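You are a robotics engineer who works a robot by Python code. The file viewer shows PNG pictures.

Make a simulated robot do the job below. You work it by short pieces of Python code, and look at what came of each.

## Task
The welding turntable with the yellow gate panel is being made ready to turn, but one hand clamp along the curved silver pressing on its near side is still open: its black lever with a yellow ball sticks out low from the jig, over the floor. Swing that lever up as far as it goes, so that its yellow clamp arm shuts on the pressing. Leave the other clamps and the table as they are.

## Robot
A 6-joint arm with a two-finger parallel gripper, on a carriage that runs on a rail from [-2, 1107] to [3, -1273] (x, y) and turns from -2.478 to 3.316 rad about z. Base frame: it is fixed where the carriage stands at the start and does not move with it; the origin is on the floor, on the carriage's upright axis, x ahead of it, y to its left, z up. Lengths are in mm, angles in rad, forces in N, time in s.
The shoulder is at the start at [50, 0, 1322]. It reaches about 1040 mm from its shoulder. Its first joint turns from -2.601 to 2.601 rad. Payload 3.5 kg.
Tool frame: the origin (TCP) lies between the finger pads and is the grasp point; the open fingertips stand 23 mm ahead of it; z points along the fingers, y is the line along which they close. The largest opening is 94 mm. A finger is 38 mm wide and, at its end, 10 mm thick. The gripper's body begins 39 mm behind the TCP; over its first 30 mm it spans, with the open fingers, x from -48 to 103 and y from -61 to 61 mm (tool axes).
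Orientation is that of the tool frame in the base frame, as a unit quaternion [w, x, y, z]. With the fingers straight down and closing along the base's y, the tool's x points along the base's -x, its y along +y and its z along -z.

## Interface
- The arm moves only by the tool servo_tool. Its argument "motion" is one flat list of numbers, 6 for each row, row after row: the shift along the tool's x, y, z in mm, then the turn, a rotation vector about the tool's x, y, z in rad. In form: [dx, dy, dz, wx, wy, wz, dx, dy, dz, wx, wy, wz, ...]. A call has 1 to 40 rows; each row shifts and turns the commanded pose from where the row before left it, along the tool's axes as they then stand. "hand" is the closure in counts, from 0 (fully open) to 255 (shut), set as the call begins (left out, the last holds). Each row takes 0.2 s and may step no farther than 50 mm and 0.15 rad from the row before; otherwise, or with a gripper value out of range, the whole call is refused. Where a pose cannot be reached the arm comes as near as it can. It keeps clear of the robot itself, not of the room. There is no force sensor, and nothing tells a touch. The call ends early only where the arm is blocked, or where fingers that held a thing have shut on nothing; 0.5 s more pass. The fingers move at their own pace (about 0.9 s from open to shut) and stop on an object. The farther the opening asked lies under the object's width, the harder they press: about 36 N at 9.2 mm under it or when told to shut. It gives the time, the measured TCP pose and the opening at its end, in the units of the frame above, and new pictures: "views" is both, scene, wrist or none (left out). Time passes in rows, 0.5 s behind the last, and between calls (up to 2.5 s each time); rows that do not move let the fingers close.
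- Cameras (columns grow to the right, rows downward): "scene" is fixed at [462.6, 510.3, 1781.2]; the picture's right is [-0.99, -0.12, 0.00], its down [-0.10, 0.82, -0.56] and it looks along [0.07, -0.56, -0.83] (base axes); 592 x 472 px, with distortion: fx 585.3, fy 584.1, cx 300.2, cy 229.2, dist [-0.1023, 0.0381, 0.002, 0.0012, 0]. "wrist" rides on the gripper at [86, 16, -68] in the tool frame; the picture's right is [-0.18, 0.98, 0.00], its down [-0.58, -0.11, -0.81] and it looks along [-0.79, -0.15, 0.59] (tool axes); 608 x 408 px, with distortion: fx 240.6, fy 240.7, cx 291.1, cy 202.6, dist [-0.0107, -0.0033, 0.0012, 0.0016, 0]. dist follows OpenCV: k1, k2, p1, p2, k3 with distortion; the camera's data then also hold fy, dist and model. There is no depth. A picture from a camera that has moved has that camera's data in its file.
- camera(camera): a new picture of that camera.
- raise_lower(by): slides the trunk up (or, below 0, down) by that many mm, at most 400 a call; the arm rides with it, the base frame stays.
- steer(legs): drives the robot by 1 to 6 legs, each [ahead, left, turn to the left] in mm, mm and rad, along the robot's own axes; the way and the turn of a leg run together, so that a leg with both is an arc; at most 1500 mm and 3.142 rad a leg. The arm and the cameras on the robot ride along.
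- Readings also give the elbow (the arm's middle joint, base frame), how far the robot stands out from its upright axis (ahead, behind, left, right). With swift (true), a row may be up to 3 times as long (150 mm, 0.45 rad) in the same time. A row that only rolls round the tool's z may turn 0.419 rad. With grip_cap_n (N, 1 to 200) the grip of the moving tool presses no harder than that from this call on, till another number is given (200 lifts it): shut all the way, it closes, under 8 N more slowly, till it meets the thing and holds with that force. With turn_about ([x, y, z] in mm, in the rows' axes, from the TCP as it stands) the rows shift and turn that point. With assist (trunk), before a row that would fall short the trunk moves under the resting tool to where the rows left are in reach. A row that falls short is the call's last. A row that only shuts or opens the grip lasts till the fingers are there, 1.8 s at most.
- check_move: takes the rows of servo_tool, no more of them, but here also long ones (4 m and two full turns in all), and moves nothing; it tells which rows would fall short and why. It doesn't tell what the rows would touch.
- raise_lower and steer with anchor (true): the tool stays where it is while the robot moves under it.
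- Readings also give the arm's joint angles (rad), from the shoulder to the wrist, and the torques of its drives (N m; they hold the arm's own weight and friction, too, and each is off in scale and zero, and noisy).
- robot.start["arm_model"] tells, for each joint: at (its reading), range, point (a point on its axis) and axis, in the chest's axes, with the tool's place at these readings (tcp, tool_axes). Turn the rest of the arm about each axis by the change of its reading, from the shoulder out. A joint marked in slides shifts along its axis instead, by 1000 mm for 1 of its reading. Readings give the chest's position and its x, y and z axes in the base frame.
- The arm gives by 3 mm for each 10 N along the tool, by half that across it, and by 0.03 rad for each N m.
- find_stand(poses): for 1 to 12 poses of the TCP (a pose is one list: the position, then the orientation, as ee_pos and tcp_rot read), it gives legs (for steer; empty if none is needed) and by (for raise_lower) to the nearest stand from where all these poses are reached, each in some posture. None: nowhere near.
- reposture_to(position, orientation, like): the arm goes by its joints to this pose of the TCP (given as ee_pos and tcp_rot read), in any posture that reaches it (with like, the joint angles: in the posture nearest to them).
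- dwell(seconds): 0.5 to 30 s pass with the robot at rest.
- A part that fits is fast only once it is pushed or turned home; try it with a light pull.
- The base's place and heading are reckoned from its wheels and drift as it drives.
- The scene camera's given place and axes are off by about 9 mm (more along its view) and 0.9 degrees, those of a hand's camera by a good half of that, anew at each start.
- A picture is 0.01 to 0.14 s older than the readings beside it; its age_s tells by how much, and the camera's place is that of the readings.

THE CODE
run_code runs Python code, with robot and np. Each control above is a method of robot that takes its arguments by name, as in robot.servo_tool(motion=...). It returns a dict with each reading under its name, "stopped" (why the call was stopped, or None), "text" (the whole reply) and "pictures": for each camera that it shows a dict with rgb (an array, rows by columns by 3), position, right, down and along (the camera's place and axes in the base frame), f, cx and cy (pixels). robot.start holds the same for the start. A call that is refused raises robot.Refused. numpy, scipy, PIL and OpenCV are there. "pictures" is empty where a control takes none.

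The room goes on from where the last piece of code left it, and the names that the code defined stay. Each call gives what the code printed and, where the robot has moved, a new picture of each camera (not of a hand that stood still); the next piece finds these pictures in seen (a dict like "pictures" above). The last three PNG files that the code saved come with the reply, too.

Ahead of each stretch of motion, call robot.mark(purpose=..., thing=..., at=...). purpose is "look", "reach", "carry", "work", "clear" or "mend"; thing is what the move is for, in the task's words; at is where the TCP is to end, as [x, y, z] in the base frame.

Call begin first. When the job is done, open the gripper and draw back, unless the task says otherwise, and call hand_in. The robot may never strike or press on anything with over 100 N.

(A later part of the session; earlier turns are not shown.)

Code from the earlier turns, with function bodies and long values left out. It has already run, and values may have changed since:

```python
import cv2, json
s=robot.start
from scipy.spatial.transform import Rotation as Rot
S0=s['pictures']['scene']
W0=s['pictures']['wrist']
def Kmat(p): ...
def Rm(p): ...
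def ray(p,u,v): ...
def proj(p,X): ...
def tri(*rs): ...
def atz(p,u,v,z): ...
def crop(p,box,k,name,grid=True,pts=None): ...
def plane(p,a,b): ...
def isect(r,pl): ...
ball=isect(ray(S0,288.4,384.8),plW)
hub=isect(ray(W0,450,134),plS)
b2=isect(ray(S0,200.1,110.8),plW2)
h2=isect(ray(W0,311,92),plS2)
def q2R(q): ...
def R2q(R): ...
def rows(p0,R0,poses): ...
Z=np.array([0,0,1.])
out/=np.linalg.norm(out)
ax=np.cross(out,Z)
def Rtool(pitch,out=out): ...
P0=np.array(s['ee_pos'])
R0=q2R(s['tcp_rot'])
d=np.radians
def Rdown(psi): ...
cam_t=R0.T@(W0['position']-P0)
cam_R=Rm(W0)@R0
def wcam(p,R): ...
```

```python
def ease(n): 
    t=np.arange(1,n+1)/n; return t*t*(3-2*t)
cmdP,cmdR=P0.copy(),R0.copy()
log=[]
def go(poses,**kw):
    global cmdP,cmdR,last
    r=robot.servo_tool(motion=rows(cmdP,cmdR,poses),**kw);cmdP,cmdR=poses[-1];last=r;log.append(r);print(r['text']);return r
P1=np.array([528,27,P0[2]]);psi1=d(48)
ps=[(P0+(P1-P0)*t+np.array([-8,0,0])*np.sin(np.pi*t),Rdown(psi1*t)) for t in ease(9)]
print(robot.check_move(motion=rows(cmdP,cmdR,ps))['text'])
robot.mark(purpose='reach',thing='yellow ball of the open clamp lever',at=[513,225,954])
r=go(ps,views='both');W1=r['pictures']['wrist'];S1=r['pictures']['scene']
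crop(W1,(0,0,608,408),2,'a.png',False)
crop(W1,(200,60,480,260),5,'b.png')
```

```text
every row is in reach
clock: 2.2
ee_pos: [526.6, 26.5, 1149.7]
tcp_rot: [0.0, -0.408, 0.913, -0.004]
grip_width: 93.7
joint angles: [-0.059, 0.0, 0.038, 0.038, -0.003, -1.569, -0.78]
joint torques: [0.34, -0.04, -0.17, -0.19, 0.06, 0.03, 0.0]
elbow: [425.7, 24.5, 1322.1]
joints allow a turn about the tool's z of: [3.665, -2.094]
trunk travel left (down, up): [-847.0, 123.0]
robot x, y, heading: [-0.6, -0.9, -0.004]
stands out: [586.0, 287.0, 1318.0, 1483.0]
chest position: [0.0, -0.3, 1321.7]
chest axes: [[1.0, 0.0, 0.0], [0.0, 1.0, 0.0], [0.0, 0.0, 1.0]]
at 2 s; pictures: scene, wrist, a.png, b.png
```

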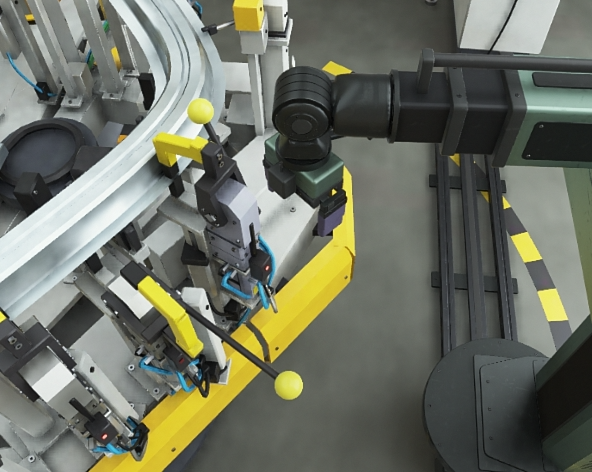

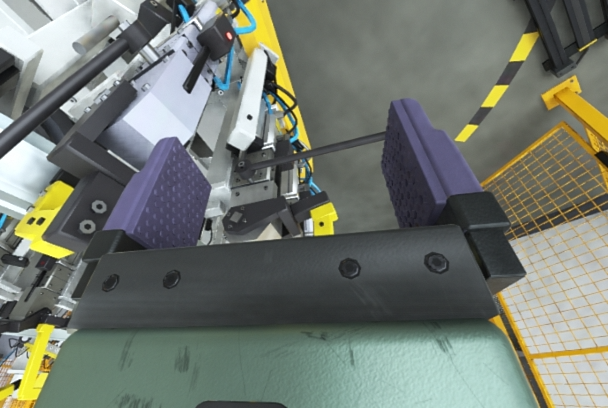

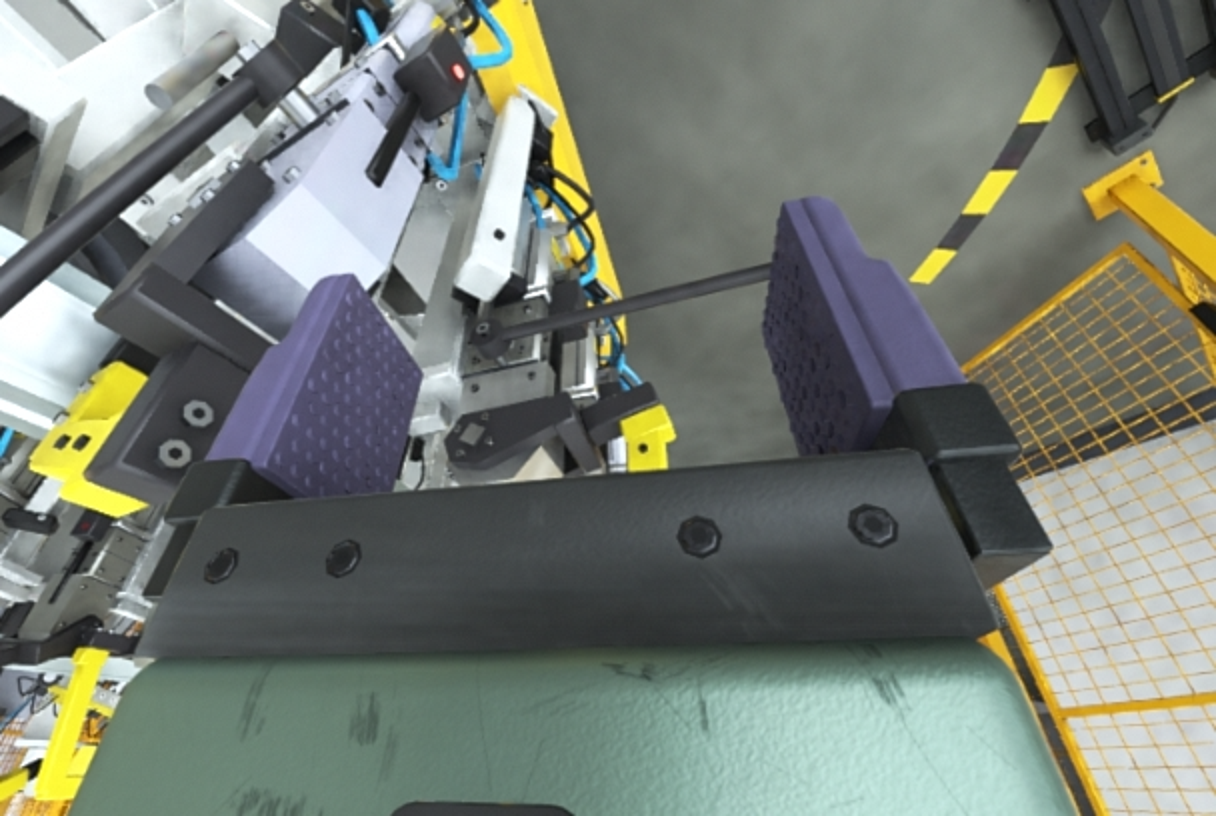

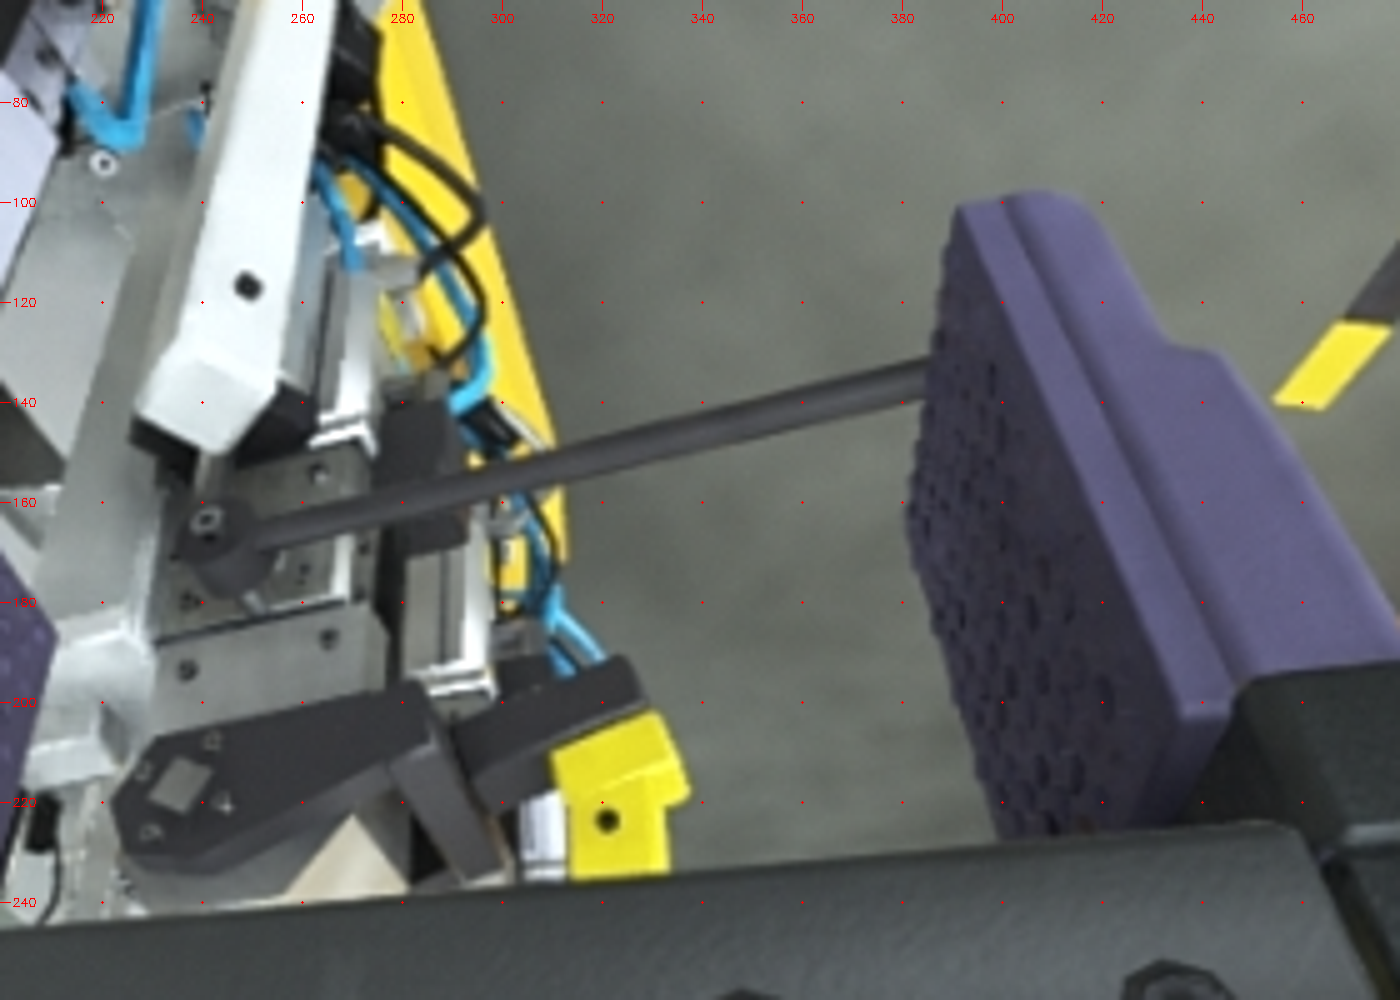

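```python
crop(W1,(215,140,345,240),9,'a.png')
crop(W1,(60,0,260,130),6,'b.png')
crop(W1,(0,130,160,270),7,'c.png')
print(tri(ray(W0,370.5,28.5),ray(W1,229,35.5)))
print(tri(ray(W0,420,86),ray(W1,249,116.7)))
print(tri(ray(W0,487.5,141.3),ray(W1,265,187)))
print(tri(ray(W0,454,111),ray(W1,263.3,154)))
print(tri(ray(W0,469,132.3),ray(W1,260,174)))
print(tri(ray(W0,488,187.3),ray(W1,244,220.5)))
```

```text
(array([589.62349984, -18.49620176, 896.05141547]), [np.float64(1.063922974777197), np.float64(1.0639229747770702)])
(array([674.4393315 ,  55.5394113 , 890.78708267]), [np.float64(0.8188982793002477), np.float64(0.8188982793004086)])
(array([701.35563954, 109.9384117 , 987.4032569 ]), [np.float64(0.5638719696007151), np.float64(0.5638719696007203)])
(array([717.11084737, 109.49718265, 901.34359247]), [np.float64(1.152761266515704), np.float64(1.1527612665156395)])
(array([708.24862525, 102.83152515, 959.92229409]), [np.float64(0.6233362481304136), np.float64(0.6233362481303933)])
(array([ 714.95112484,   90.25084558, 1046.37631533]), [np.float64(1.0670653434026962), np.float64(1.0670653434026904)])
at 2 s; pictures: a.png, b.png, c.png
```

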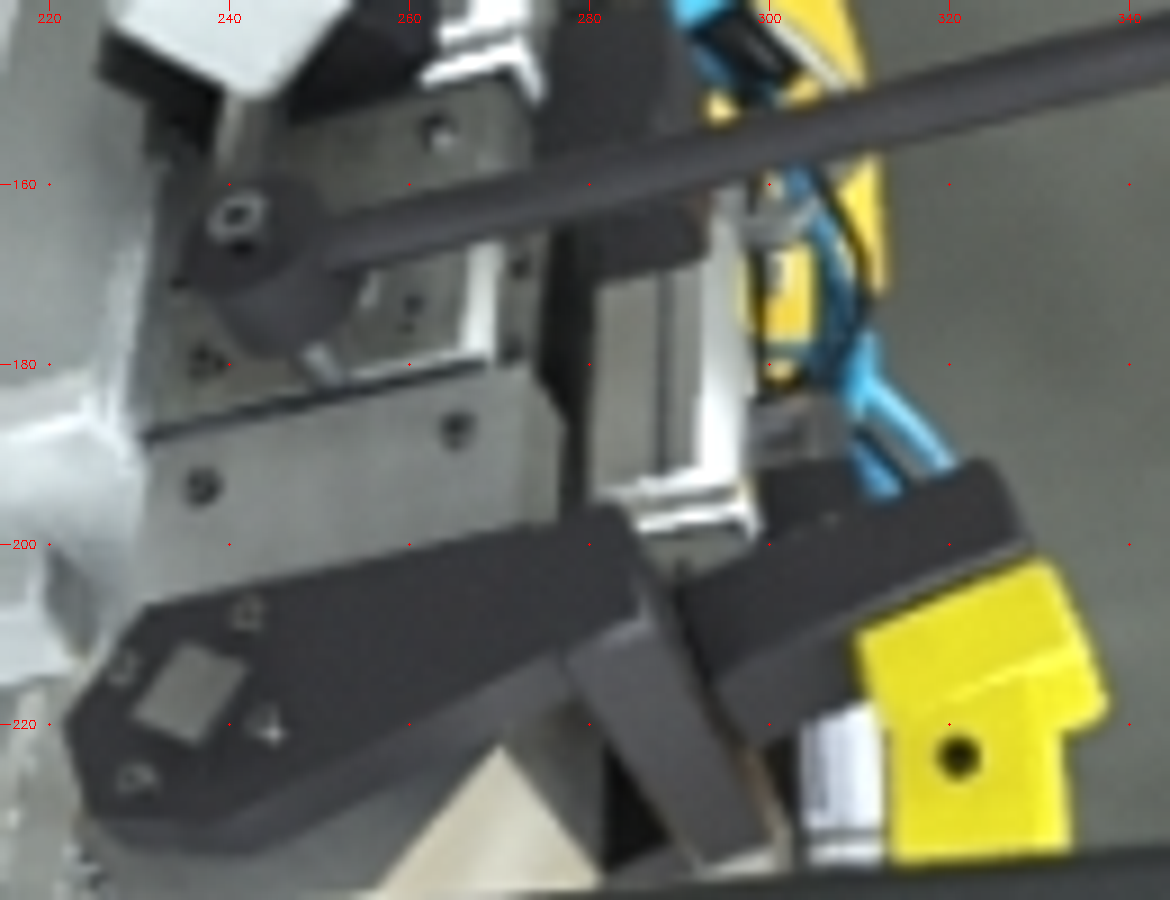

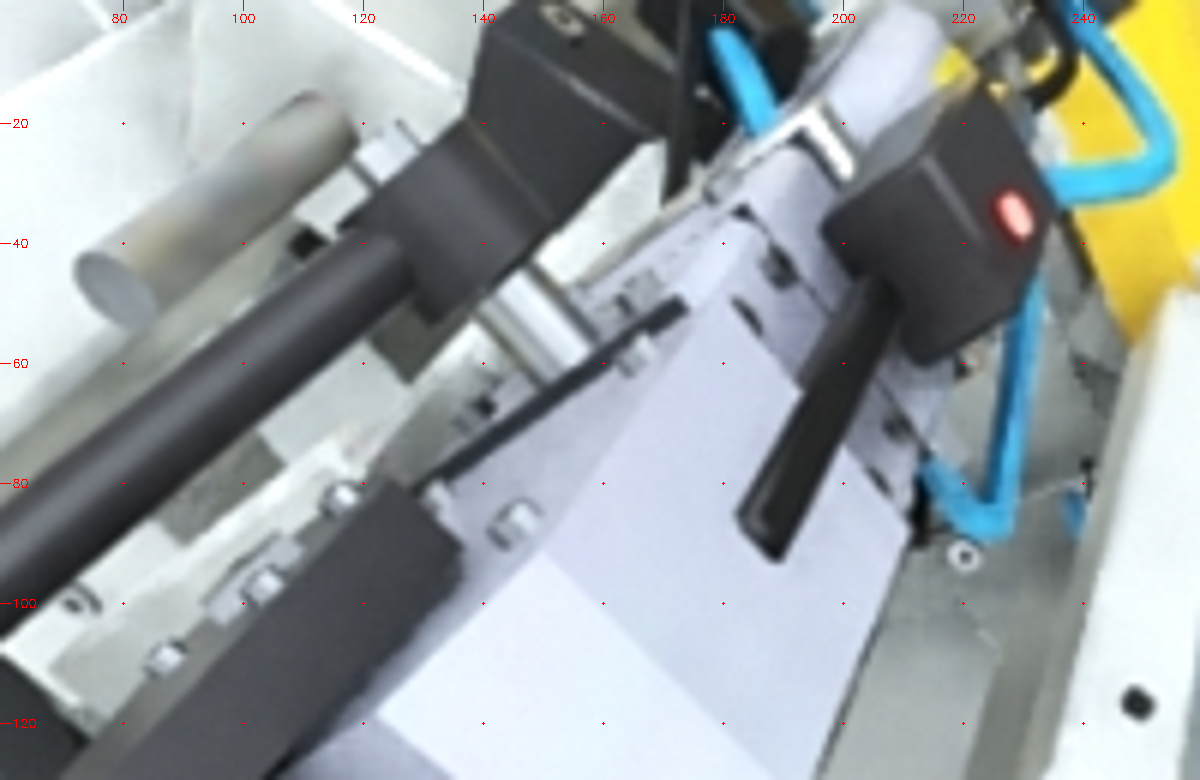

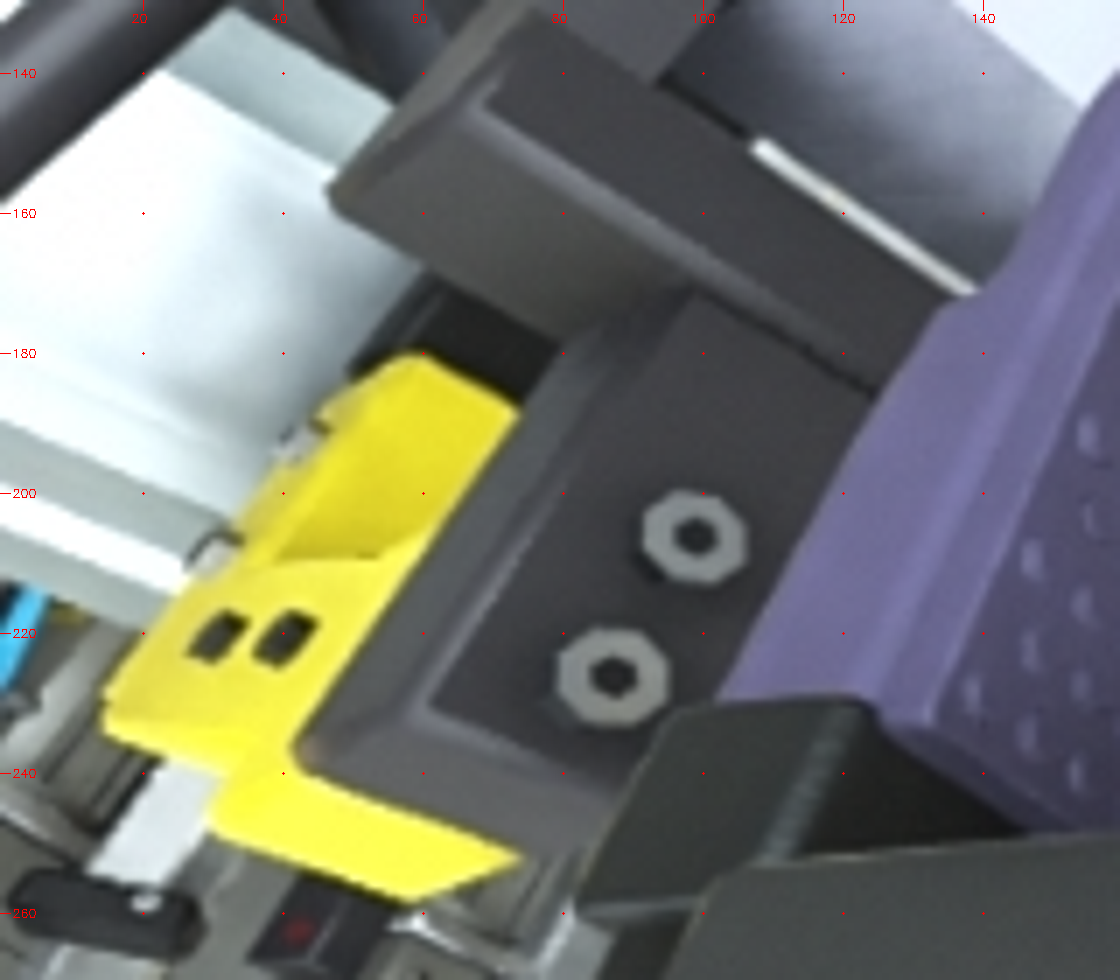

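```python
from scipy.optimize import least_squares
for t in[(19,-47,23),(-19,-47,23),(19,47,23),(-19,47,23),(0,57,23),(0,0,0)]:
    print(t,proj(W0,P0+R0@np.array(t)).round(1),proj(S0,P0+R0@np.array(t)).round(1))
cams={'S':S0,'W0':W0,'W1':W1}
obs={'led':{'S':(267,267.5),'W0':(370.5,28.5),'W1':(228.5,35.3)},
'hole':{'S':(206.7,306.7),'W0':(420,86),'W1':(249,116.6)},
'sl':{'S':(220.7,163.7),'W0':(382,228),'W1':(98.8,206.3)},
'su':{'S':(219,156),'W1':(87,226.2)},
'c1':{'S':(255.5,198.5),'W0':(360.5,117.5),'W1':(150,91.5)},
'c2':{'S':(243.5,184.5),'W0':(355.7,152.5),'W1':(122,118.5)},
'fs':{'S':(222.7,320.2),'W1':(220,92)},
'fs2':{'S':(292.4,209.2),'W0':(179.3,15)},
'o1':{'W0':(487.5,141.3),'W1':(265.2,187.2)},
'o2':{'W0':(454,111),'W1':(263,154.2)},
'o3':{'W0':(469,132.3),'W1':(260.3,174)},
'o4':{'W0':(488,187.3),'W1':(244.3,220.3)},
'yc':{'W0':(586.5,130),'W1':(309.8,210)},
'hub':{'W0':(449.5,136),'W1':(244.8,169.3)},
'hubscrew':{'S':(177.8,292),'W1':(241.3,164.3)},
'nhub':{'W0':(312.5,93),'W1':(133.5,36)},
}
lines={'W0':[(459,125.7),(520,75.5),(596,12.5)],'W1':[(252,166.4),(300,155),(380,136.3)],'S':[(189.5,311.5),(230,341.3),(288.4,384.8)]}
ballobs={'S':(288.4,384.8)}
def adj(c,x):
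    c=dict(c);M=Rm(c);c['position']=c['position']+M.T@x[:3];M=Rot.from_rotvec(x[3:]).as_matrix()@M
    c.update(right=M[0],down=M[1],along=M[2]);return c
def BA():
    names=list(obs);wn=[k for k in cams if k!='S']
    X0=[tri(*[ray(cams[c],*uv) for c,uv in obs[n].items()])[0] for n in names]
    x0=np.r_[np.zeros(12+6*len(wn)),ball,np.ravel(X0)]
    def un(x):
        C={'S':adj(S0,x[:6])}
        for i,k in enumerate(wn):C[k]=adj(cams[k],x[6:12]+x[12+6*i:18+6*i])
        o=12+6*len(wn);return C,x[o:o+3],dict(zip(names,x[o+3:].reshape(-1,3)))
    def f(x):
        C,b,X=un(x);r=list(x[:3]/[5,5,9])+list(x[3:6]/.009)+list(x[6:9]/[3,3,4])+list(x[9:12]/.005)
        for i in range(len(wn)):r+=list(x[12+6*i:15+6*i]/.7)+list(x[15+6*i:18+6*i]/.003)
        for n in names:
            for c,uv in obs[n].items():r+=list((proj(C[c],X[n])[0]-uv)/(1.5 if 'hub' in n else .7))
        for c,uv in ballobs.items():r+=list((proj(C[c],b)[0]-uv)/.5)
        for c,L in lines.items():
            o=C[c]['position'];n=np.cross(b-o,X['hub']-o);n/=np.linalg.norm(n)
            for uv in L:r.append(ray(C[c],*uv)[1]@n*C[c]['f']/.8)
        r+=list((proj(C['S'],P0+R0@np.array([0,56,23]))[0]-(290.3,162.7))/1.5)
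        return np.array(r)
    sol=least_squares(f,x0,loss='soft_l1',x_scale='jac');x=sol.x
    print('cost',sol.cost,len(sol.fun)-len(x),'max',np.abs(sol.fun).max(),x[:12].round(4))
    return un(x)
C,B,X=BA()
for k,v in X.items():print(k,v.round(1))
v=B-X['hub'];print(B,np.linalg.norm(v),np.degrees(np.arctan2(v[1],v[0])),np.degrees(np.arcsin(v[2]/np.linalg.norm(v))),np.linalg.norm(B-C['S']['position'])*28.3/585)
nb=isect(ray(C['S'],200.1,110.8),plane(C['W0'],(309,104),(290,235)));nb2=isect(ray(C['S'],200.1,110.8),plane(C['W1'],(123,43.5),(60,94.5)))
for q in(nb,nb2):
    v=q-X['nhub'];print(q,np.linalg.norm(v),np.degrees(np.arctan2(v[1],v[0])),np.degrees(np.arcsin(v[2]/np.linalg.norm(v))),np.linalg.norm(q-C['S']['position'])*25.7/585)
```

```text
(19, -47, 23) [[189.  145.4]] [[301.6 113.2]]
(-19, -47, 23) [[221.2 193.4]] [[277.6 111.2]]
(19, 47, 23) [[392.1 113.7]] [[294.2 157.8]]
(-19, 47, 23) [[381.9 173.9]] [[268.8 155.6]]
(0, 57, 23) [[408.  144.8]] [[280.6 161.8]]
(0, 0, 0) [[291.5 195.7]] [[285.3 123.1]]
cost 59.22647545780424 36 max 46.35788541617485 [-2.4587e+00 -8.8420e-01 -4.3020e-01 -2.0000e-04  1.3800e-02 -1.7500e-02
  1.0977e+00  2.5679e+00  4.7310e+00  7.0000e-04 -2.1000e-03 -2.0000e-04]
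led [602.6 -13.5 873.9]
hole [698.4  68.8 860.1]
sl [ 661.1  -46.4 1116.9]
su [ 661.3  -46.6 1133.8]
c1 [ 616.1  -50.6 1027.8]
c2 [ 633.9  -59.  1052.7]
fs [688.   62.8 799.3]
fs2 [ 607.5 -364.6  573.9]
o1 [728.5 129.1 964.8]
o2 [743.2 126.7 873.8]
o3 [736.4 121.7 934.1]
o4 [ 742.4  107.  1029.6]
yc [ 678.3  179.1 1016.3]
hub [739.3  94.9 932.7]
hubscrew [732.9  83.5 936.4]
nhub [635.  -92.  939.2]
[532.17981442 223.58867117 946.218893  ] 244.22342752459787 148.15237132640596 3.170802002355612 42.866980720414254
[ 710.12261216 -138.96011614 1132.29956362] 212.50020657699358 -32.029320594962584 65.34953339225947 41.75807078637377
[ 709.75443479 -137.98482477 1133.27589607] 213.04574512236886 -31.617188586243337 65.66121744772575 41.69532429366919
at 2 s; pictures: none, as the robot has not moved
```

```python
def resid():
    for n in obs: print(n,X[n].round(1),{c:(proj(C[c],X[n])[0]-uv).round(1).tolist() for c,uv in obs[n].items()})
    v=B-X['hub'];print('ball',B,np.linalg.norm(v),np.degrees(np.arctan2(v[1],v[0])),np.degrees(np.arcsin(v[2]/np.linalg.norm(v))),np.linalg.norm(B-C['S']['position'])*28.3/585)
resid()
bad=[n for n in obs if max(np.abs(proj(C[c],X[n])[0]-uv).max() for c,uv in obs[n].items())>5]
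for n in bad: obs.pop(n)
C,B,X=BA();resid()
```

```text
led [602.6 -13.5 873.9] {'S': [-0.0, 0.1], 'W0': [0.2, -0.0], 'W1': [-0.3, -0.1]}
hole [698.4  68.8 860.1] {'S': [0.5, 0.3], 'W0': [-0.2, 0.0], 'W1': [-0.2, 0.4]}
sl [ 661.1  -46.4 1116.9] {'S': [-0.1, -0.3], 'W0': [0.1, 0.0], 'W1': [0.1, -0.1]}
su [ 661.3  -46.6 1133.8] {'S': [-0.0, -0.2], 'W1': [0.1, -0.0]}
c1 [ 616.1  -50.6 1027.8] {'S': [0.0, 0.6], 'W0': [0.4, 0.3], 'W1': [-0.3, -0.3]}
c2 [ 633.9  -59.  1052.7] {'S': [0.6, 0.2], 'W0': [-0.5, 0.0], 'W1': [0.1, 0.3]}
fs [688.   62.8 799.3] {'S': [-4.3, -0.8], 'W1': [32.5, -0.6]}
fs2 [ 607.5 -364.6  573.9] {'S': [0.1, 0.0], 'W0': [-0.0, 0.1]}
o1 [728.5 129.1 964.8] {'W0': [-0.0, -0.2], 'W1': [-0.1, 0.2]}
o2 [743.2 126.7 873.8] {'W0': [0.0, 0.2], 'W1': [0.1, -0.2]}
o3 [736.4 121.7 934.1] {'W0': [-0.1, -0.3], 'W1': [-0.1, 0.3]}
o4 [ 742.4  107.  1029.6] {'W0': [0.0, 0.1], 'W1': [0.0, -0.1]}
yc [ 678.3  179.1 1016.3] {'W0': [-0.0, -0.2], 'W1': [-0.1, 0.2]}
hub [739.3  94.9 932.7] {'W0': [-1.6, -0.3], 'W1': [0.9, -1.3]}
hubscrew [732.9  83.5 936.4] {'S': [0.1, 0.1], 'W1': [-0.1, 0.1]}
nhub [635.  -92.  939.2] {'W0': [-0.1, -0.2], 'W1': [-0.1, 0.2]}
ball [532.17981442 223.58867117 946.218893  ] 244.22342752459787 148.15237132640596 3.170802002355612 42.866980720414254
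cost 6.817097742817378 35 max 1.427866693869212 [-2.8764e+00 -1.3774e+00 -2.2500e-01  0.0000e+00  1.2900e-02 -1.0300e-02
  1.3517e+00  2.1128e+00  5.3360e+00  1.0000e-04 -1.7000e-03  2.0000e-04]
led [602.1 -13.5 874.1] {'S': [-0.4, -0.1], 'W0': [0.2, -0.1], 'W1': [-0.1, -0.2]}
hole [697.8  68.7 859.5] {'S': [-0.0, -0.1], 'W0': [-0.2, -0.1], 'W1': [0.1, 0.2]}
sl [ 661.4  -46.2 1116.1] {'S': [-0.1, -0.3], 'W0': [0.0, 0.1], 'W1': [0.1, -0.1]}
su [ 661.7  -46.4 1132.9] {'S': [-0.0, -0.2], 'W1': [0.1, -0.0]}
c1 [ 615.9  -50.5 1027.4] {'S': [0.0, 0.6], 'W0': [0.4, 0.3], 'W1': [-0.3, -0.3]}
c2 [ 633.8  -58.9 1052.1] {'S': [0.6, 0.3], 'W0': [-0.5, 0.1], 'W1': [0.1, 0.3]}
fs2 [ 606.7 -363.6  575.2] {'S': [0.1, 0.0], 'W0': [-0.0, 0.0]}
o1 [727.6 128.5 964.7] {'W0': [-0.0, -0.1], 'W1': [-0.0, 0.2]}
o2 [741.7 125.6 874.7] {'W0': [0.1, 0.2], 'W1': [0.1, -0.3]}
o3 [735.3 121.  934.3] {'W0': [-0.1, -0.2], 'W1': [-0.1, 0.3]}
o4 [ 742.   106.7 1029.1] {'W0': [0.0, 0.1], 'W1': [0.0, -0.1]}
yc [ 677.8  178.4 1016. ] {'W0': [-0.0, -0.2], 'W1': [-0.1, 0.3]}
hub [739.2  94.9 931.9] {'W0': [-1.7, -0.2], 'W1': [1.0, -1.3]}
hubscrew [732.2  83.7 935.5] {'S': [-0.2, -0.2], 'W1': [0.2, -0.1]}
nhub [634.5 -91.8 939.3] {'W0': [-0.1, -0.2], 'W1': [-0.1, 0.1]}
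ball [530.08389939 223.37264944 946.79210052] 245.8800492393101 148.43393627779722 3.466650792697071 42.83251701914741
at 2 s; pictures: none, as the robot has not moved
```

```python
P2=np.array([530,223.4,P0[2]]);psi2=d(148.4)
n=16;tt=np.arange(1,n+1);vel=np.minimum(np.minimum(tt-.5,n+.5-tt)/3.5,1);T=np.cumsum(vel)/vel.sum()
ps=[(P1+(P2-P1)*t+np.array([-10,0,0])*np.sin(np.pi*t),Rdown(psi1+(psi2-psi1)*t)) for t in T]
print(robot.check_move(motion=rows(cmdP,cmdR,ps))['text'])
ps+=[(P2-Z*h,Rdown(psi2)) for h in(3,10,22,38,54,66,70)]
robot.mark(purpose='reach',thing='yellow ball of the open clamp lever',at=[530,223,947])
r=go(ps,views='both');W2=r['pictures']['wrist'];S2=r['pictures']['scene']
```

```text
every row is in reach
clock: 5.9
ee_pos: [528.7, 222.6, 1149.0]
tcp_rot: [-0.001, 0.962, -0.272, 0.0]
grip_width: 93.7
joint angles: [-0.435, 0.0, 0.065, 0.065, 0.0, -1.569, -2.155]
joint torques: [0.37, -0.01, -0.13, -0.21, 0.01, 0.05, 0.05]
elbow: [439.8, 180.8, 1322.4]
out of reach, approached as far as the arm can: row 18 (row 18: the arm can't take that pose from this posture; short by 7.0 mm and 0.0 rad)
joints allow a turn about the tool's z of: [5.061, -0.698]
trunk travel left (down, up): [-847.0, 123.0]
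robot x, y, heading: [-0.6, -0.9, -0.004]
stands out: [621.0, 287.0, 1318.0, 1483.0]
chest position: [0.0, -0.4, 1321.7]
chest axes: [[1.0, 0.0, 0.0], [0.0, 1.0, 0.0001], [0.0, -0.0001, 1.0]]
at 6 s; pictures: scene, wrist
```

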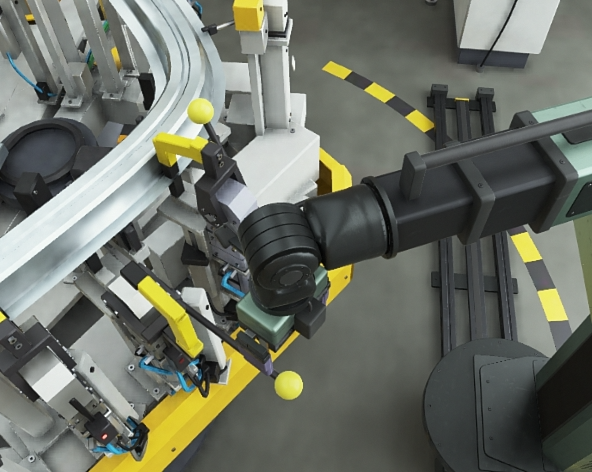

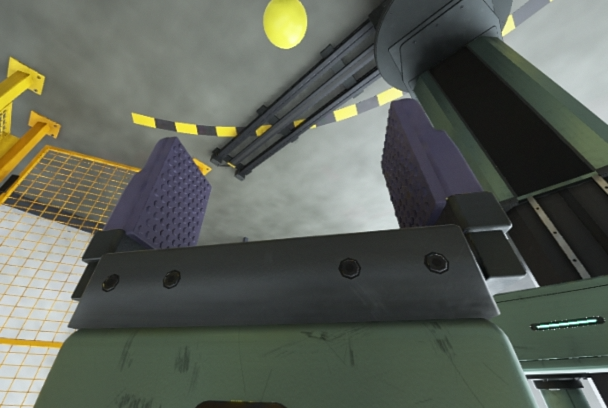

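```python
def ballfit(p,seed,thr=45):
    a=p['rgb'].astype(float);g=(a[...,0]+a[...,1])/2-a[...,2];m=(g>thr).astype(np.uint8)
    m=cv2.morphologyEx(m,cv2.MORPH_CLOSE,np.ones((3,3),np.uint8))
    n,l,st,c=cv2.connectedComponentsWithStats(m);i=l[int(seed[1]),int(seed[0])]
    cs,_=cv2.findContours((l==i).astype(np.uint8),cv2.RETR_EXTERNAL,cv2.CHAIN_APPROX_NONE);e=max(cs,key=len)[:,0].astype(float)
    e=e[(e[:,1]>1)&(e[:,0]>1)];e+=.5*(e-c[i])/np.linalg.norm(e-c[i],axis=1)[:,None]
    D=np.array([ray(p,*q)[1] for q in e])
    best=None;rng=np.random.default_rng(0)
    for _ in range(400):
        k=rng.choice(len(D),3,replace=False)
        try:w=np.linalg.solve(D[k],np.ones(3))
        except: continue
        nw=np.linalg.norm(w)
        if nw<=1: continue
        inl=np.abs(np.arccos(np.clip(D@w/nw,-1,1))-np.arccos(1/nw))*p['f']<1
        if best is None or inl.sum()>best.sum():best=inl
    w=np.linalg.lstsq(D[best],np.ones(best.sum()),rcond=None)[0];nw=np.linalg.norm(w)
    return w/nw,np.arccos(1/nw),best.mean()
dv,al,fr=ballfit(W2,(285,35));uv=proj(W2,W2['position']+dv*100)[0];print(uv,al,fr)
print('scene',ballfit(S0,(288,385)))
cams['W2']=W2;ballobs['W2']=tuple(uv)
C,B,X=BA();resid();print('radius',np.linalg.norm(B-C['W2']['position'])*np.sin(al))
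hub=X['hub'];out=B-hub;out[2]=0;out/=np.linalg.norm(out);ax=np.cross(out,Z)
def ulw(p): return np.array([(p-hub)@out,(p-hub)@ax,(p-hub)@Z])
for k in X:print(k,ulw(X[k]).round(1))
for l,pts in[(40,[(131,260),(148,275.5),(185,309),(187.5,314),(197,339),(202.5,344),(202.5,348)]),(60,[(120,270.5),(137.5,284),(174,320),(188,349),(193,357)])]:
    print(l,[ulw(isect(ray(C['S'],*q),(hub+ax*l,ax)))[[0,2]].round().tolist() for q in pts])
print('W1 fork',[ulw(isect(ray(C['W1'],*q),(hub+ax*12,ax)))[[0,2]].round().tolist() for q in[(235.7,216.5),(283,196),(286,208.5),(231,207),(240,230)]])
print('W1 post',[ulw(isect(ray(C['W1'],*q),(hub+ax*37,ax)))[[0,2]].round().tolist() for q in[(290,206),(324,190.5),(328,199),(294,214),(330.5,202),(333,211)]])
```

```text
[284.89625475  22.59063508] 0.07492178123305133 1.0
scene (array([ 0.05806753, -0.32513416, -0.94388344]), np.float64(0.024322461999397808), np.float64(1.0))
cost 7.050303334391456 37 max 1.4846519094196546 [-3.0093e+00 -1.2073e+00 -3.5823e+00  8.0000e-04  1.3400e-02 -1.2100e-02
  1.9032e+00  2.6350e+00  5.4161e+00  5.0000e-04 -1.8000e-03 -0.0000e+00]
led [603.  -12.7 873.2] {'S': [-0.3, -0.1], 'W0': [0.2, -0.1], 'W1': [-0.1, -0.2]}
hole [699.1  69.9 858.7] {'S': [0.1, -0.0], 'W0': [-0.2, -0.1], 'W1': [0.1, 0.3]}
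sl [ 662.2  -45.6 1116.2] {'S': [-0.1, -0.3], 'W0': [0.0, 0.1], 'W1': [0.1, -0.1]}
su [ 662.5  -45.8 1133.2] {'S': [-0.0, -0.2], 'W1': [0.1, -0.0]}
c1 [ 616.7  -49.9 1027.2] {'S': [0.0, 0.6], 'W0': [0.4, 0.2], 'W1': [-0.3, -0.3]}
c2 [ 634.6  -58.3 1052. ] {'S': [0.6, 0.2], 'W0': [-0.5, 0.0], 'W1': [0.1, 0.4]}
fs2 [ 607.8 -364.4  572. ] {'S': [0.0, 0.0], 'W0': [-0.0, 0.0]}
o1 [729.2 130.1 964.1] {'W0': [-0.0, -0.1], 'W1': [-0.0, 0.2]}
o2 [743.3 127.1 873.7] {'W0': [0.1, 0.2], 'W1': [0.1, -0.3]}
o3 [736.9 122.5 933.5] {'W0': [-0.1, -0.2], 'W1': [-0.1, 0.3]}
o4 [ 743.6  108.1 1028.7] {'W0': [0.0, 0.1], 'W1': [0.0, -0.1]}
yc [ 679.3  180.4 1015.4] {'W0': [-0.0, -0.2], 'W1': [-0.1, 0.3]}
hub [740.5  96.1 931.5] {'W0': [-1.6, -0.2], 'W1': [1.0, -1.4]}
hubscrew [733.6  84.8 935.1] {'S': [-0.1, -0.2], 'W1': [0.2, -0.1]}
nhub [635.3 -91.2 938.9] {'W0': [-0.1, -0.2], 'W1': [-0.1, 0.2]}
ball [531.05093281 225.10591855 946.12287796] 246.43802871787236 148.35896231534178 3.404209419489571 42.993840497125724
radius 21.142892709389095
led [  60.  -164.7  -58.3]
hole [ 21.5 -44.  -72.8]
sl [  -7.7 -161.7  184.7]
su [  -8.  -161.7  201.7]
c1 [  28.8 -189.2   95.7]
c2 [   9.2 -186.9  120.5]
fs2 [-128.6 -461.6 -359.5]
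o1 [27.4 23.  32.6]
o2 [ 13.9  28.  -57.8]
o3 [16.9 20.6  2. ]
o4 [ 3.7 11.9 97.2]
yc [96.3 39.8 83.9]
hub [0. 0. 0.]
hubscrew [ -0.  -13.2   3.6]
nhub [  -8.7 -214.6    7.4]
40 [[14.0, 189.0], [44.0, 180.0], [109.0, 160.0], [110.0, 146.0], [108.0, 60.0], [119.0, 57.0], [114.0, 34.0]]
60 [[13.0, 187.0], [49.0, 190.0], [107.0, 157.0], [110.0, 62.0], [114.0, 38.0]]
W1 fork [[-13.0, 87.0], [65.0, 69.0], [70.0, 92.0], [-25.0, 66.0], [-1.0, 113.0]]
W1 post [[66.0, 70.0], [121.0, 55.0], [126.0, 73.0], [73.0, 87.0], [129.0, 79.0], [131.0, 95.0]]
at 6 s; pictures: none, as the robot has not moved
```

```python
crop(W2,(60,80,540,350),3,'a.png')
crop(S2,(215,195,345,405),6,'b.png')
Tc=dict(W0);Tc.update(position=cam_t,right=cam_R[0],down=cam_R[1],along=cam_R[2])
fc={(1,-1):(176.5,137.5),(-1,-1):(211,187),(1,1):(391,101),(-1,1):(381,162)}
def ff(x):
    c=adj(Tc,x[:6]);r=list((x[:3]-[1.9,2.6,5.4])/2.5)+list((x[3:6]-[.0005,-.0018,0])/.004)+[(x[6]-18.5)/1.5,(x[7]-23)/.7]
    for (a,b),uv in fc.items(): r+=list(proj(c,[a*x[6],b*46.9,x[7]])[0]-uv)
    return r
so=least_squares(ff,[0,0,0,0,0,0,19,23]);print(so.x.round(4),np.round(so.fun,1));TC=adj(Tc,so.x[:6])
for xx,pts in[(21,[(70,327),(495,320),(462,225),(100,253)]),(19,[(417,102),(432,127),(444,130),(483,192),(507,224),(435,201),(525,274)])]:
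    print(xx,[isect(ray(TC,*q),(np.array([xx,0,0.]),np.array([1.,0,0]))).round().tolist() for q in pts])
```

```text
[ 2.97640e+00  3.34390e+00  7.49290e+00  5.00000e-04 -1.50000e-03
 -4.60000e-03  1.75493e+01  2.29501e+01] [ 0.4  0.3  0.8 -0.   0.1 -1.1 -0.6 -0.1  0.2 -0.4 -0.1 -1.2 -0.1  0.2
  0.2  1.4]
21 [[21.0, -51.0, -56.0], [21.0, 46.0, -57.0], [21.0, 49.0, -37.0], [21.0, -53.0, -35.0]]
19 [[19.0, 55.0, 18.0], [19.0, 55.0, 2.0], [19.0, 58.0, 0.0], [19.0, 58.0, -26.0], [19.0, 59.0, -36.0], [19.0, 46.0, -28.0], [19.0, 57.0, -49.0]]
at 6 s; pictures: a.png, b.png
```

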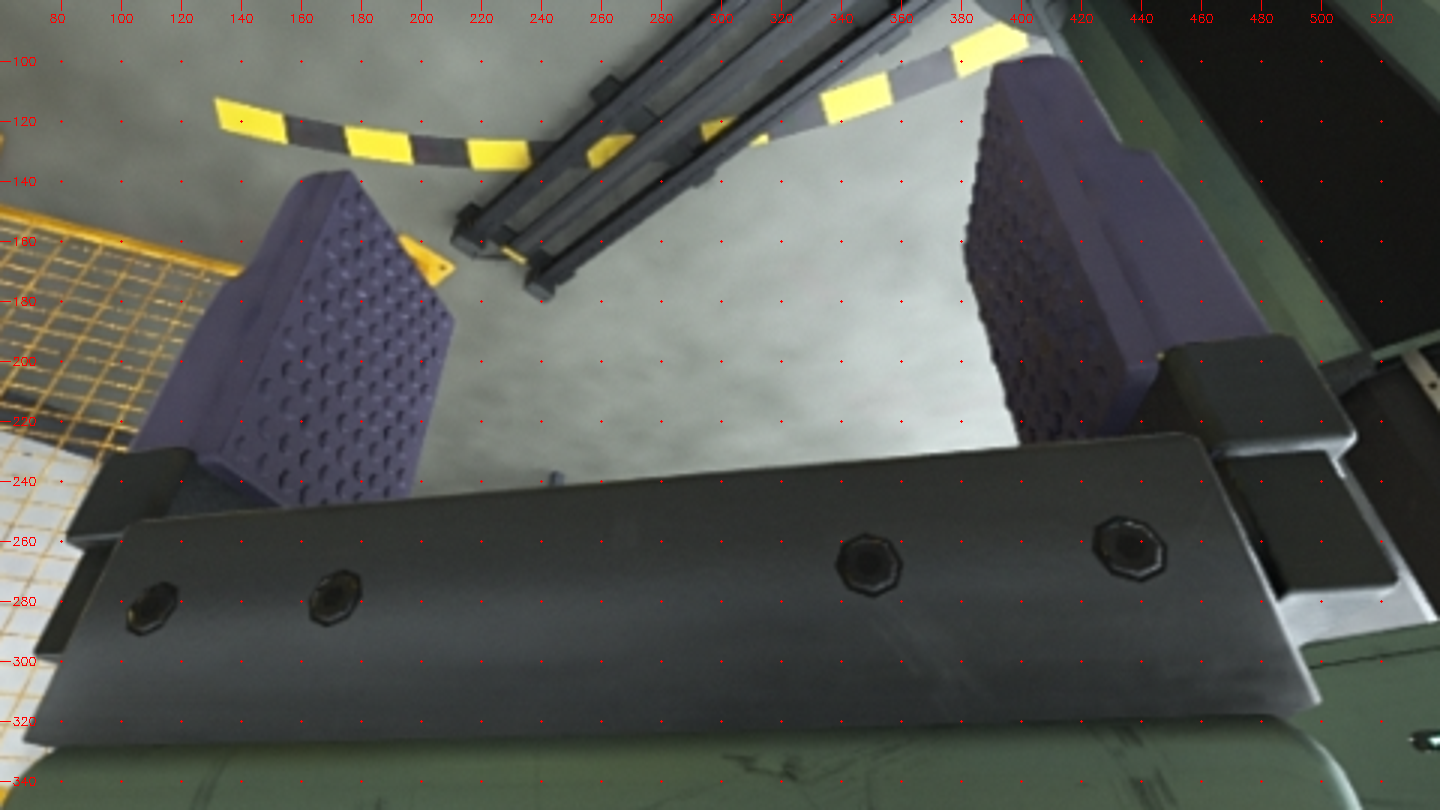

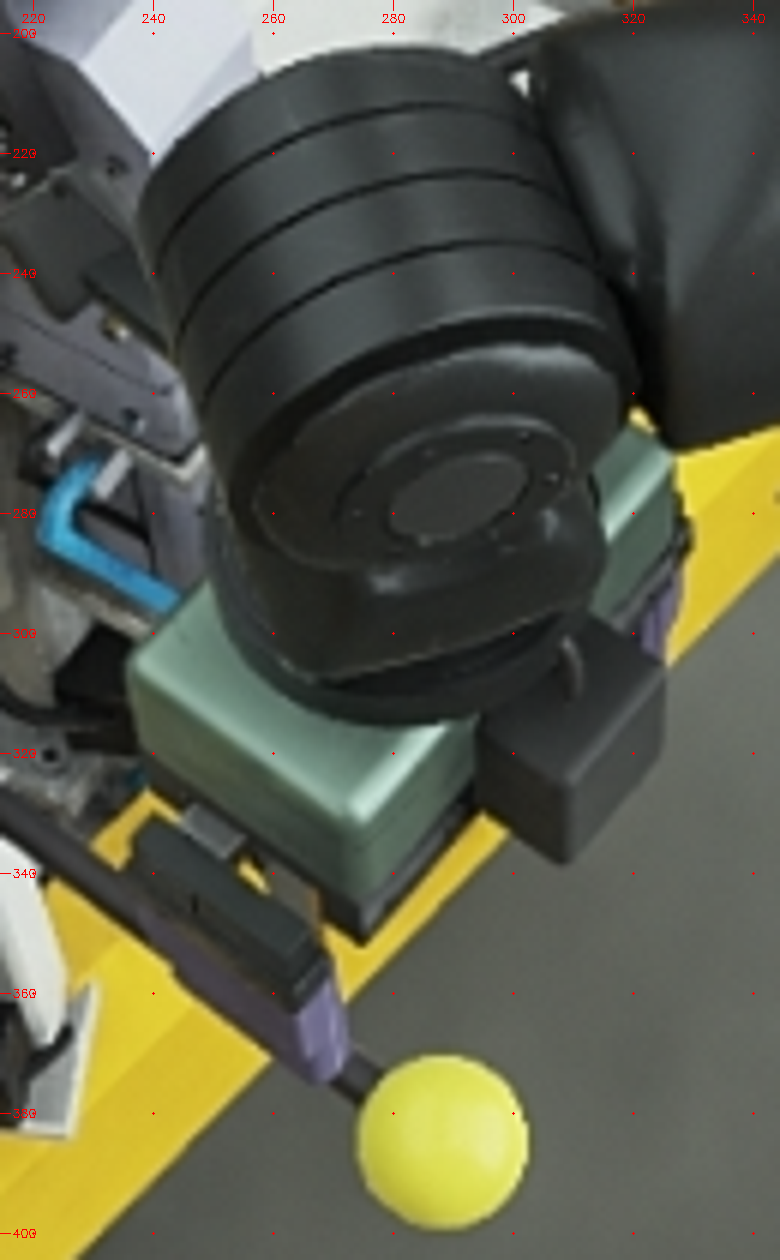

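```python
from scipy.spatial import cKDTree
def boxpts(x,y,z,st=4):
    g=np.stack(np.meshgrid(*[np.linspace(a,b,max(2,int(abs(b-a)/st)+1)) for a,b in(x,y,z)],indexing='ij'),-1)
    m=np.zeros(g.shape[:3],bool);m[[0,-1]]=1;m[:,[0,-1]]=1;m[:,:,[0,-1]]=1;return g[m]
def grip(g):
    f=np.vstack([boxpts((-19,19),(sg*g/2,sg*(g/2+t)),zz) for sg in(1,-1) for t,zz in((10,(0,23)),(14,(-39,0)))])
    b=np.vstack([boxpts((-24,24),(-49,49),(-60,-39)),boxpts((-28,28),(-49,49),(-110,-60)),boxpts((-48,-28),(-18,18),(-110,-60)),boxpts((68,106),(-4,36),(-95,-52)),boxpts((-42,42),(-42,42),(-215,-110),6)])
    return f,b
def prism(poly,l0,l1):
    poly=np.array(poly,float);P=[]
    for u in np.arange(poly[:,0].min(),poly[:,0].max()+1,2):
        for w in np.arange(poly[:,1].min(),poly[:,1].max()+1,2):
            dd=cv2.pointPolygonTest(poly.astype(np.float32),(u,w),True)
            if dd>=-.5:
                for l in (np.arange(l0,l1+1,3) if dd<2.5 else(l0,l1)):P.append((u,l,w))
    return np.array(P)
carm=np.vstack([prism([(-35,80),(-25,64),(65,66),(72,94),(-1,115),(-30,105)],11,88),prism([(66,68),(122,54),(132,96),(120,168),(45,188),(12,192),(8,170),(90,140),(95,85),(73,88)],37,64)])
piv=np.array([-13,0,88.])
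def carm_at(b):
    c,s_=np.cos(b),np.sin(b);q=carm-piv;return np.c_[q[:,0]*c-q[:,2]*s_,q[:,1],q[:,0]*s_+q[:,2]*c]+piv
def world(q): return hub+q@np.array([out,ax,Z])
L=np.linalg.norm(B-hub)
def ballat(a): return hub+L*(out*np.cos(a)+Z*np.sin(a))
from scipy.optimize import brentq
def Rh(p,yaw,roll):
    z=-out*np.cos(p)-Z*np.sin(p);y=-ax;R=np.array([np.cross(y,z),y,z]).T
    return R@Rot.from_rotvec([yaw,0,0]).as_matrix()@Rot.from_rotvec([0,0,roll]).as_matrix()
def pose(a,H,yaw,roll,off):
    b=ballat(a);f=lambda p:(b+Rh(p,yaw,roll)@(np.array([0,0,-172.])-off))[2]-H
    p=brentq(f,-1,np.pi/2);R=Rh(p,yaw,roll);return b-R@off,R,p
gf,gb=grip(42)
nbT=cKDTree(world(carm_at(d(105))+[5,-212,-10]))
print(Rh(0,.3,0)[:,2]@ax, Rh(0,0,.3)@[0,-1,0])
trees={}
for H,yaw,roll in[(1215,0,0),(1215,15,0),(1215,25,0),(1215,0,25),(1215,15,15),(1215,20,20),(1260,0,0),(1260,15,0),(1290,0,0)]:
    o=[]
    for a in(60,75,90,100,108,115,124):
        p,R,pi=pose(d(a),H,d(yaw),d(roll),np.array([6,0,8.]));cf=cb=1e9
        for b in {min(105,a-3),min(105,round((a-3)*105/121)),min(105,a+15)}:
            if b not in trees:trees[b]=cKDTree(world(carm_at(d(b))))
            cf=min(cf,trees[b].query(p+gf@R.T)[0].min());cb=min(cb,trees[b].query(p+gb@R.T)[0].min())
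        o.append(f'{a}:p{np.degrees(pi):.0f} f{cf:.0f} b{cb:.0f} n{nbT.query(p+gb@R.T)[0].min():.0f}')
    print(H,yaw,roll,' | '.join(o))
```

```text
0.2955202066613397 [0.50116552 0.81332707 0.29552021]
1215 0 0 60:p25 f26 b86 n198 | 75:p17 f6 b49 n158 | 90:p14 f2 b16 n118 | 100:p15 f2 b1 n101 | 108:p18 f2 b0 n98 | 115:p21 f2 b0 n96 | 124:p28 f2 b0 n95
1215 15 0 60:p26 f34 b95 n180 | 75:p17 f6 b58 n141 | 90:p14 f3 b24 n102 | 100:p16 f3 b6 n88 | 108:p18 f3 b2 n79 | 115:p22 f3 b2 n72 | 124:p29 f5 b2 n71
1215 25 0 60:p28 f38 b100 n168 | 75:p18 f11 b65 n129 | 90:p15 f3 b31 n92 | 100:p17 f3 b16 n75 | 108:p20 f3 b12 n61 | 115:p24 f3 b12 n55 | 124:p31 f3 b12 n44
1215 0 25 60:p25 f28 b87 n195 | 75:p16 f6 b54 n157 | 90:p14 f2 b24 n117 | 100:p15 f2 b2 n103 | 108:p18 f1 b1 n100 | 115:p21 f2 b1 n98 | 124:p28 f4 b0 n98
1215 15 15 60:p26 f35 b95 n179 | 75:p17 f10 b61 n138 | 90:p14 f1 b31 n103 | 100:p15 f0 b15 n92 | 108:p18 f0 b5 n84 | 115:p22 f0 b1 n79 | 124:p29 f1 b1 n76
1215 20 20 60:p26 f38 b97 n165 | 75:p17 f13 b65 n132 | 90:p15 f2 b37 n97 | 100:p16 f1 b21 n85 | 108:p19 f1 b12 n76 | 115:p23 f1 b6 n70 | 124:p30 f1 b8 n67
1260 0 0 60:p42 f29 b89 n190 | 75:p32 f7 b61 n156 | 90:p29 f2 b30 n121 | 100:p30 f2 b13 n104 | 108:p33 f2 b3 n101 | 115:p38 f2 b1 n100 | 124:p46 f2 b2 n100
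1260 15 0 60:p43 f36 b97 n173 | 75:p33 f12 b70 n138 | 90:p30 f3 b40 n105 | 100:p32 f3 b23 n91 | 108:p35 f3 b12 n84 | 115:p39 f3 b6 n82 | 124:p48 f3 b8 n80
1290 0 0 60:p56 f26 b84 n174 | 75:p44 f9 b68 n153 | 90:p40 f5 b39 n123 | 100:p42 f2 b23 n107 | 108:p45 f2 b14 n103 | 115:p51 f2 b13 n102 | 124:p61 f2 b17 n103
at 6 s; pictures: none, as the robot has not moved
```

```python
robot.mark(purpose='reach',thing='yellow ball of the open clamp lever',at=[538,220,948])
r=robot.raise_lower(by=-201);log.append(r);print(r['text'])
W3=robot.camera(camera='wrist')['pictures']['wrist'];S3=robot.camera(camera='scene')['pictures']['scene']
def ball_tool(W,seed=(290,190),rad=21.1):
    c=dict(TC);c['rgb']=W['rgb'];dv,al,fr=ballfit(c,seed);return TC['position']+dv*rad/np.sin(al),fr
print(ball_tool(W3))
Pm=np.array(r['ee_pos']);Rq=q2R(r['tcp_rot']);print(Rq.T@(B-Pm),Pm+Rq@ball_tool(W3)[0])
```

```text
clock: 8.6
ee_pos: [529.2, 222.6, 950.6]
tcp_rot: [-0.001, 0.962, -0.272, 0.0]
grip_width: 93.7
joint angles: [-0.435, 0.0, 0.065, 0.065, 0.0, -1.569, -2.154]
joint torques: [0.31, -0.05, -0.12, -0.17, -0.05, 0.04, -0.01]
elbow: [436.3, 181.3, 1121.3]
trunk travel left (down, up): [-646.0, 324.0]
robot x, y, heading: [-0.6, -0.9, -0.004]
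stands out: [621.0, 287.0, 1318.0, 1483.0]
chest position: [0.5, 0.5, 1119.9]
chest axes: [[1.0, 0.0, 0.0], [0.0, 1.0, 0.0], [0.0, 0.0, 1.0]]
(array([-3.05650789, -5.29523372,  7.89963017]), np.float64(0.40298507462686567))
[ 0.26716787 -3.09548541  4.48294471] [529.37304301 228.72692793 942.71224317]
at 9 s; pictures: scene, wrist
```

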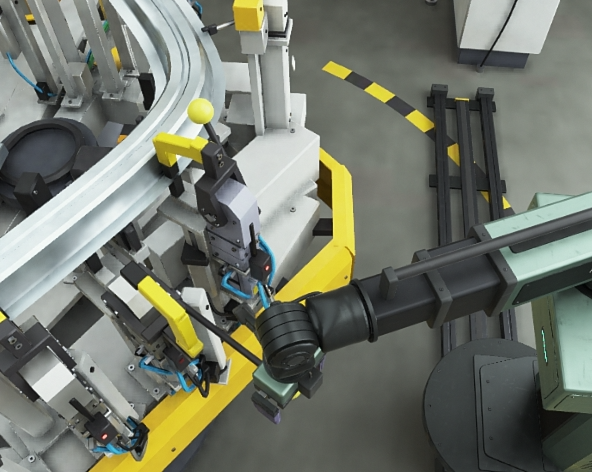

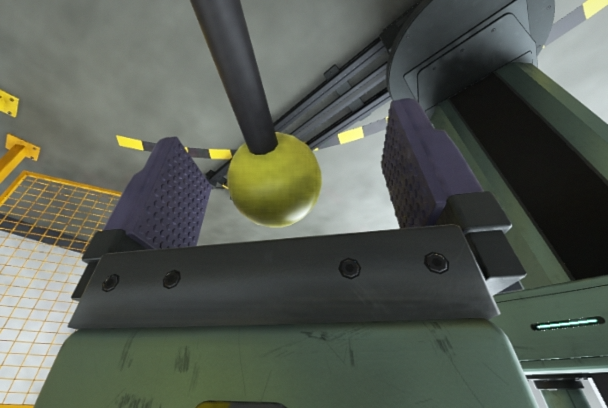

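```python
from scipy.ndimage import map_coordinates,gaussian_filter
from scipy.optimize import minimize
def sil(c,b,rad,n=90):
    v=b-c['position'];D=np.linalg.norm(v);v=v/D;al=np.arcsin(rad/D);e1=np.cross(v,c['down']);e1/=np.linalg.norm(e1);e2=np.cross(v,e1);t=np.linspace(0,2*np.pi,n,endpoint=False)
    return proj(c,c['position']+100*(v*np.cos(al)+np.sin(al)*(np.outer(np.cos(t),e1)+np.outer(np.sin(t),e2))))
def ball_tool(W,b0,rad=21.1):
    a=gaussian_filter(W['rgb'].astype(float),(.8,.8,0));g=((a[...,0]+a[...,1])/2-a[...,2])/(a.mean(2)+20)
    def f(b):
        i=sil(TC,b,rad-.7);o=sil(TC,b,rad+.7)
        return -np.clip(map_coordinates(g,i.T[::-1],order=1)-map_coordinates(g,o.T[::-1],order=1),-.1,.35).mean()
    rng=np.random.default_rng(0);st=[np.array(b0)+rng.normal(0,4,3) for _ in range(500)];st.sort(key=f)
    so=min([minimize(f,q,method='Nelder-Mead',options=dict(initial_simplex=q+np.vstack([np.zeros(3),np.eye(3)]))) for q in st[:6]],key=lambda q:q.fun)
    return so.x,-so.fun
bt,sc=ball_tool(W3,[0,-4,5]);print(bt,sc,Pm+Rq@bt)
crop(W3,(150,0,450,260),4,'a.png',pts=sil(TC,bt,21.1,30))
cams['W3']=W3;ballobs['W3']=tuple(proj(TC,bt)[0]);lines['W3']=[(217,5),(240,78),(259,138)]
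C,B,X=BA();resid();print(Rq.T@(B-Pm))
```

```text
[-2.56223962 -4.86968126  7.15875303] 0.2457027634876462 [529.57089959 228.10414197 943.45203057]
cost 10.010891821410516 42 max 1.9295266640703483 [-2.7540e+00 -7.2600e-01 -9.4422e+00  1.5000e-03  1.4100e-02 -1.2900e-02
  2.1451e+00  2.8778e+00  5.4811e+00 -7.0000e-04  1.0000e-04  2.2000e-03]
led [604.3 -13.1 869.5] {'S': [-0.3, -0.1], 'W0': [0.1, -0.1], 'W1': [-0.0, -0.1]}
hole [701.3  70.2 854.8] {'S': [0.1, 0.0], 'W0': [-0.2, -0.1], 'W1': [0.1, 0.3]}
sl [ 663.5  -45.7 1115.5] {'S': [-0.1, -0.3], 'W0': [0.1, 0.1], 'W1': [0.1, -0.2]}
su [ 663.7  -45.8 1132.7] {'S': [-0.0, -0.1], 'W1': [0.0, -0.0]}
c1 [ 617.8  -50.2 1025.7] {'S': [-0.0, 0.5], 'W0': [0.3, 0.2], 'W1': [-0.3, -0.3]}
c2 [ 635.9  -58.6 1050.8] {'S': [0.5, 0.2], 'W0': [-0.5, 0.0], 'W1': [0.2, 0.4]}
fs2 [ 610.2 -372.8  558.2] {'S': [0.0, 0.0], 'W0': [-0.0, 0.0]}
o1 [732.  131.5 960.6] {'W0': [-0.0, -0.1], 'W1': [-0.0, 0.1]}
o2 [746.2 128.2 869.4] {'W0': [0.1, 0.2], 'W1': [0.1, -0.3]}
o3 [739.8 123.7 929.8] {'W0': [-0.1, -0.2], 'W1': [-0.1, 0.2]}
o4 [ 746.6  109.5 1026. ] {'W0': [0.0, 0.1], 'W1': [0.0, -0.2]}
yc [ 681.9  182.9 1012.1] {'W0': [-0.0, -0.2], 'W1': [-0.1, 0.3]}
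hub [742.8  96.8 928.7] {'W0': [-1.4, -0.1], 'W1': [1.0, -1.3]}
hubscrew [735.9  85.3 932.3] {'S': [-0.1, -0.1], 'W1': [0.1, -0.1]}
nhub [636.4 -92.2 937.1] {'W0': [-0.1, -0.2], 'W1': [-0.1, 0.2]}
ball [531.75364914 226.58730851 942.34078931] 248.1389162596091 148.4204647786657 3.1608040072254524 43.4139435963617
[ 0.09220812 -4.7182292   8.26826011]
at 9 s; pictures: a.png
```

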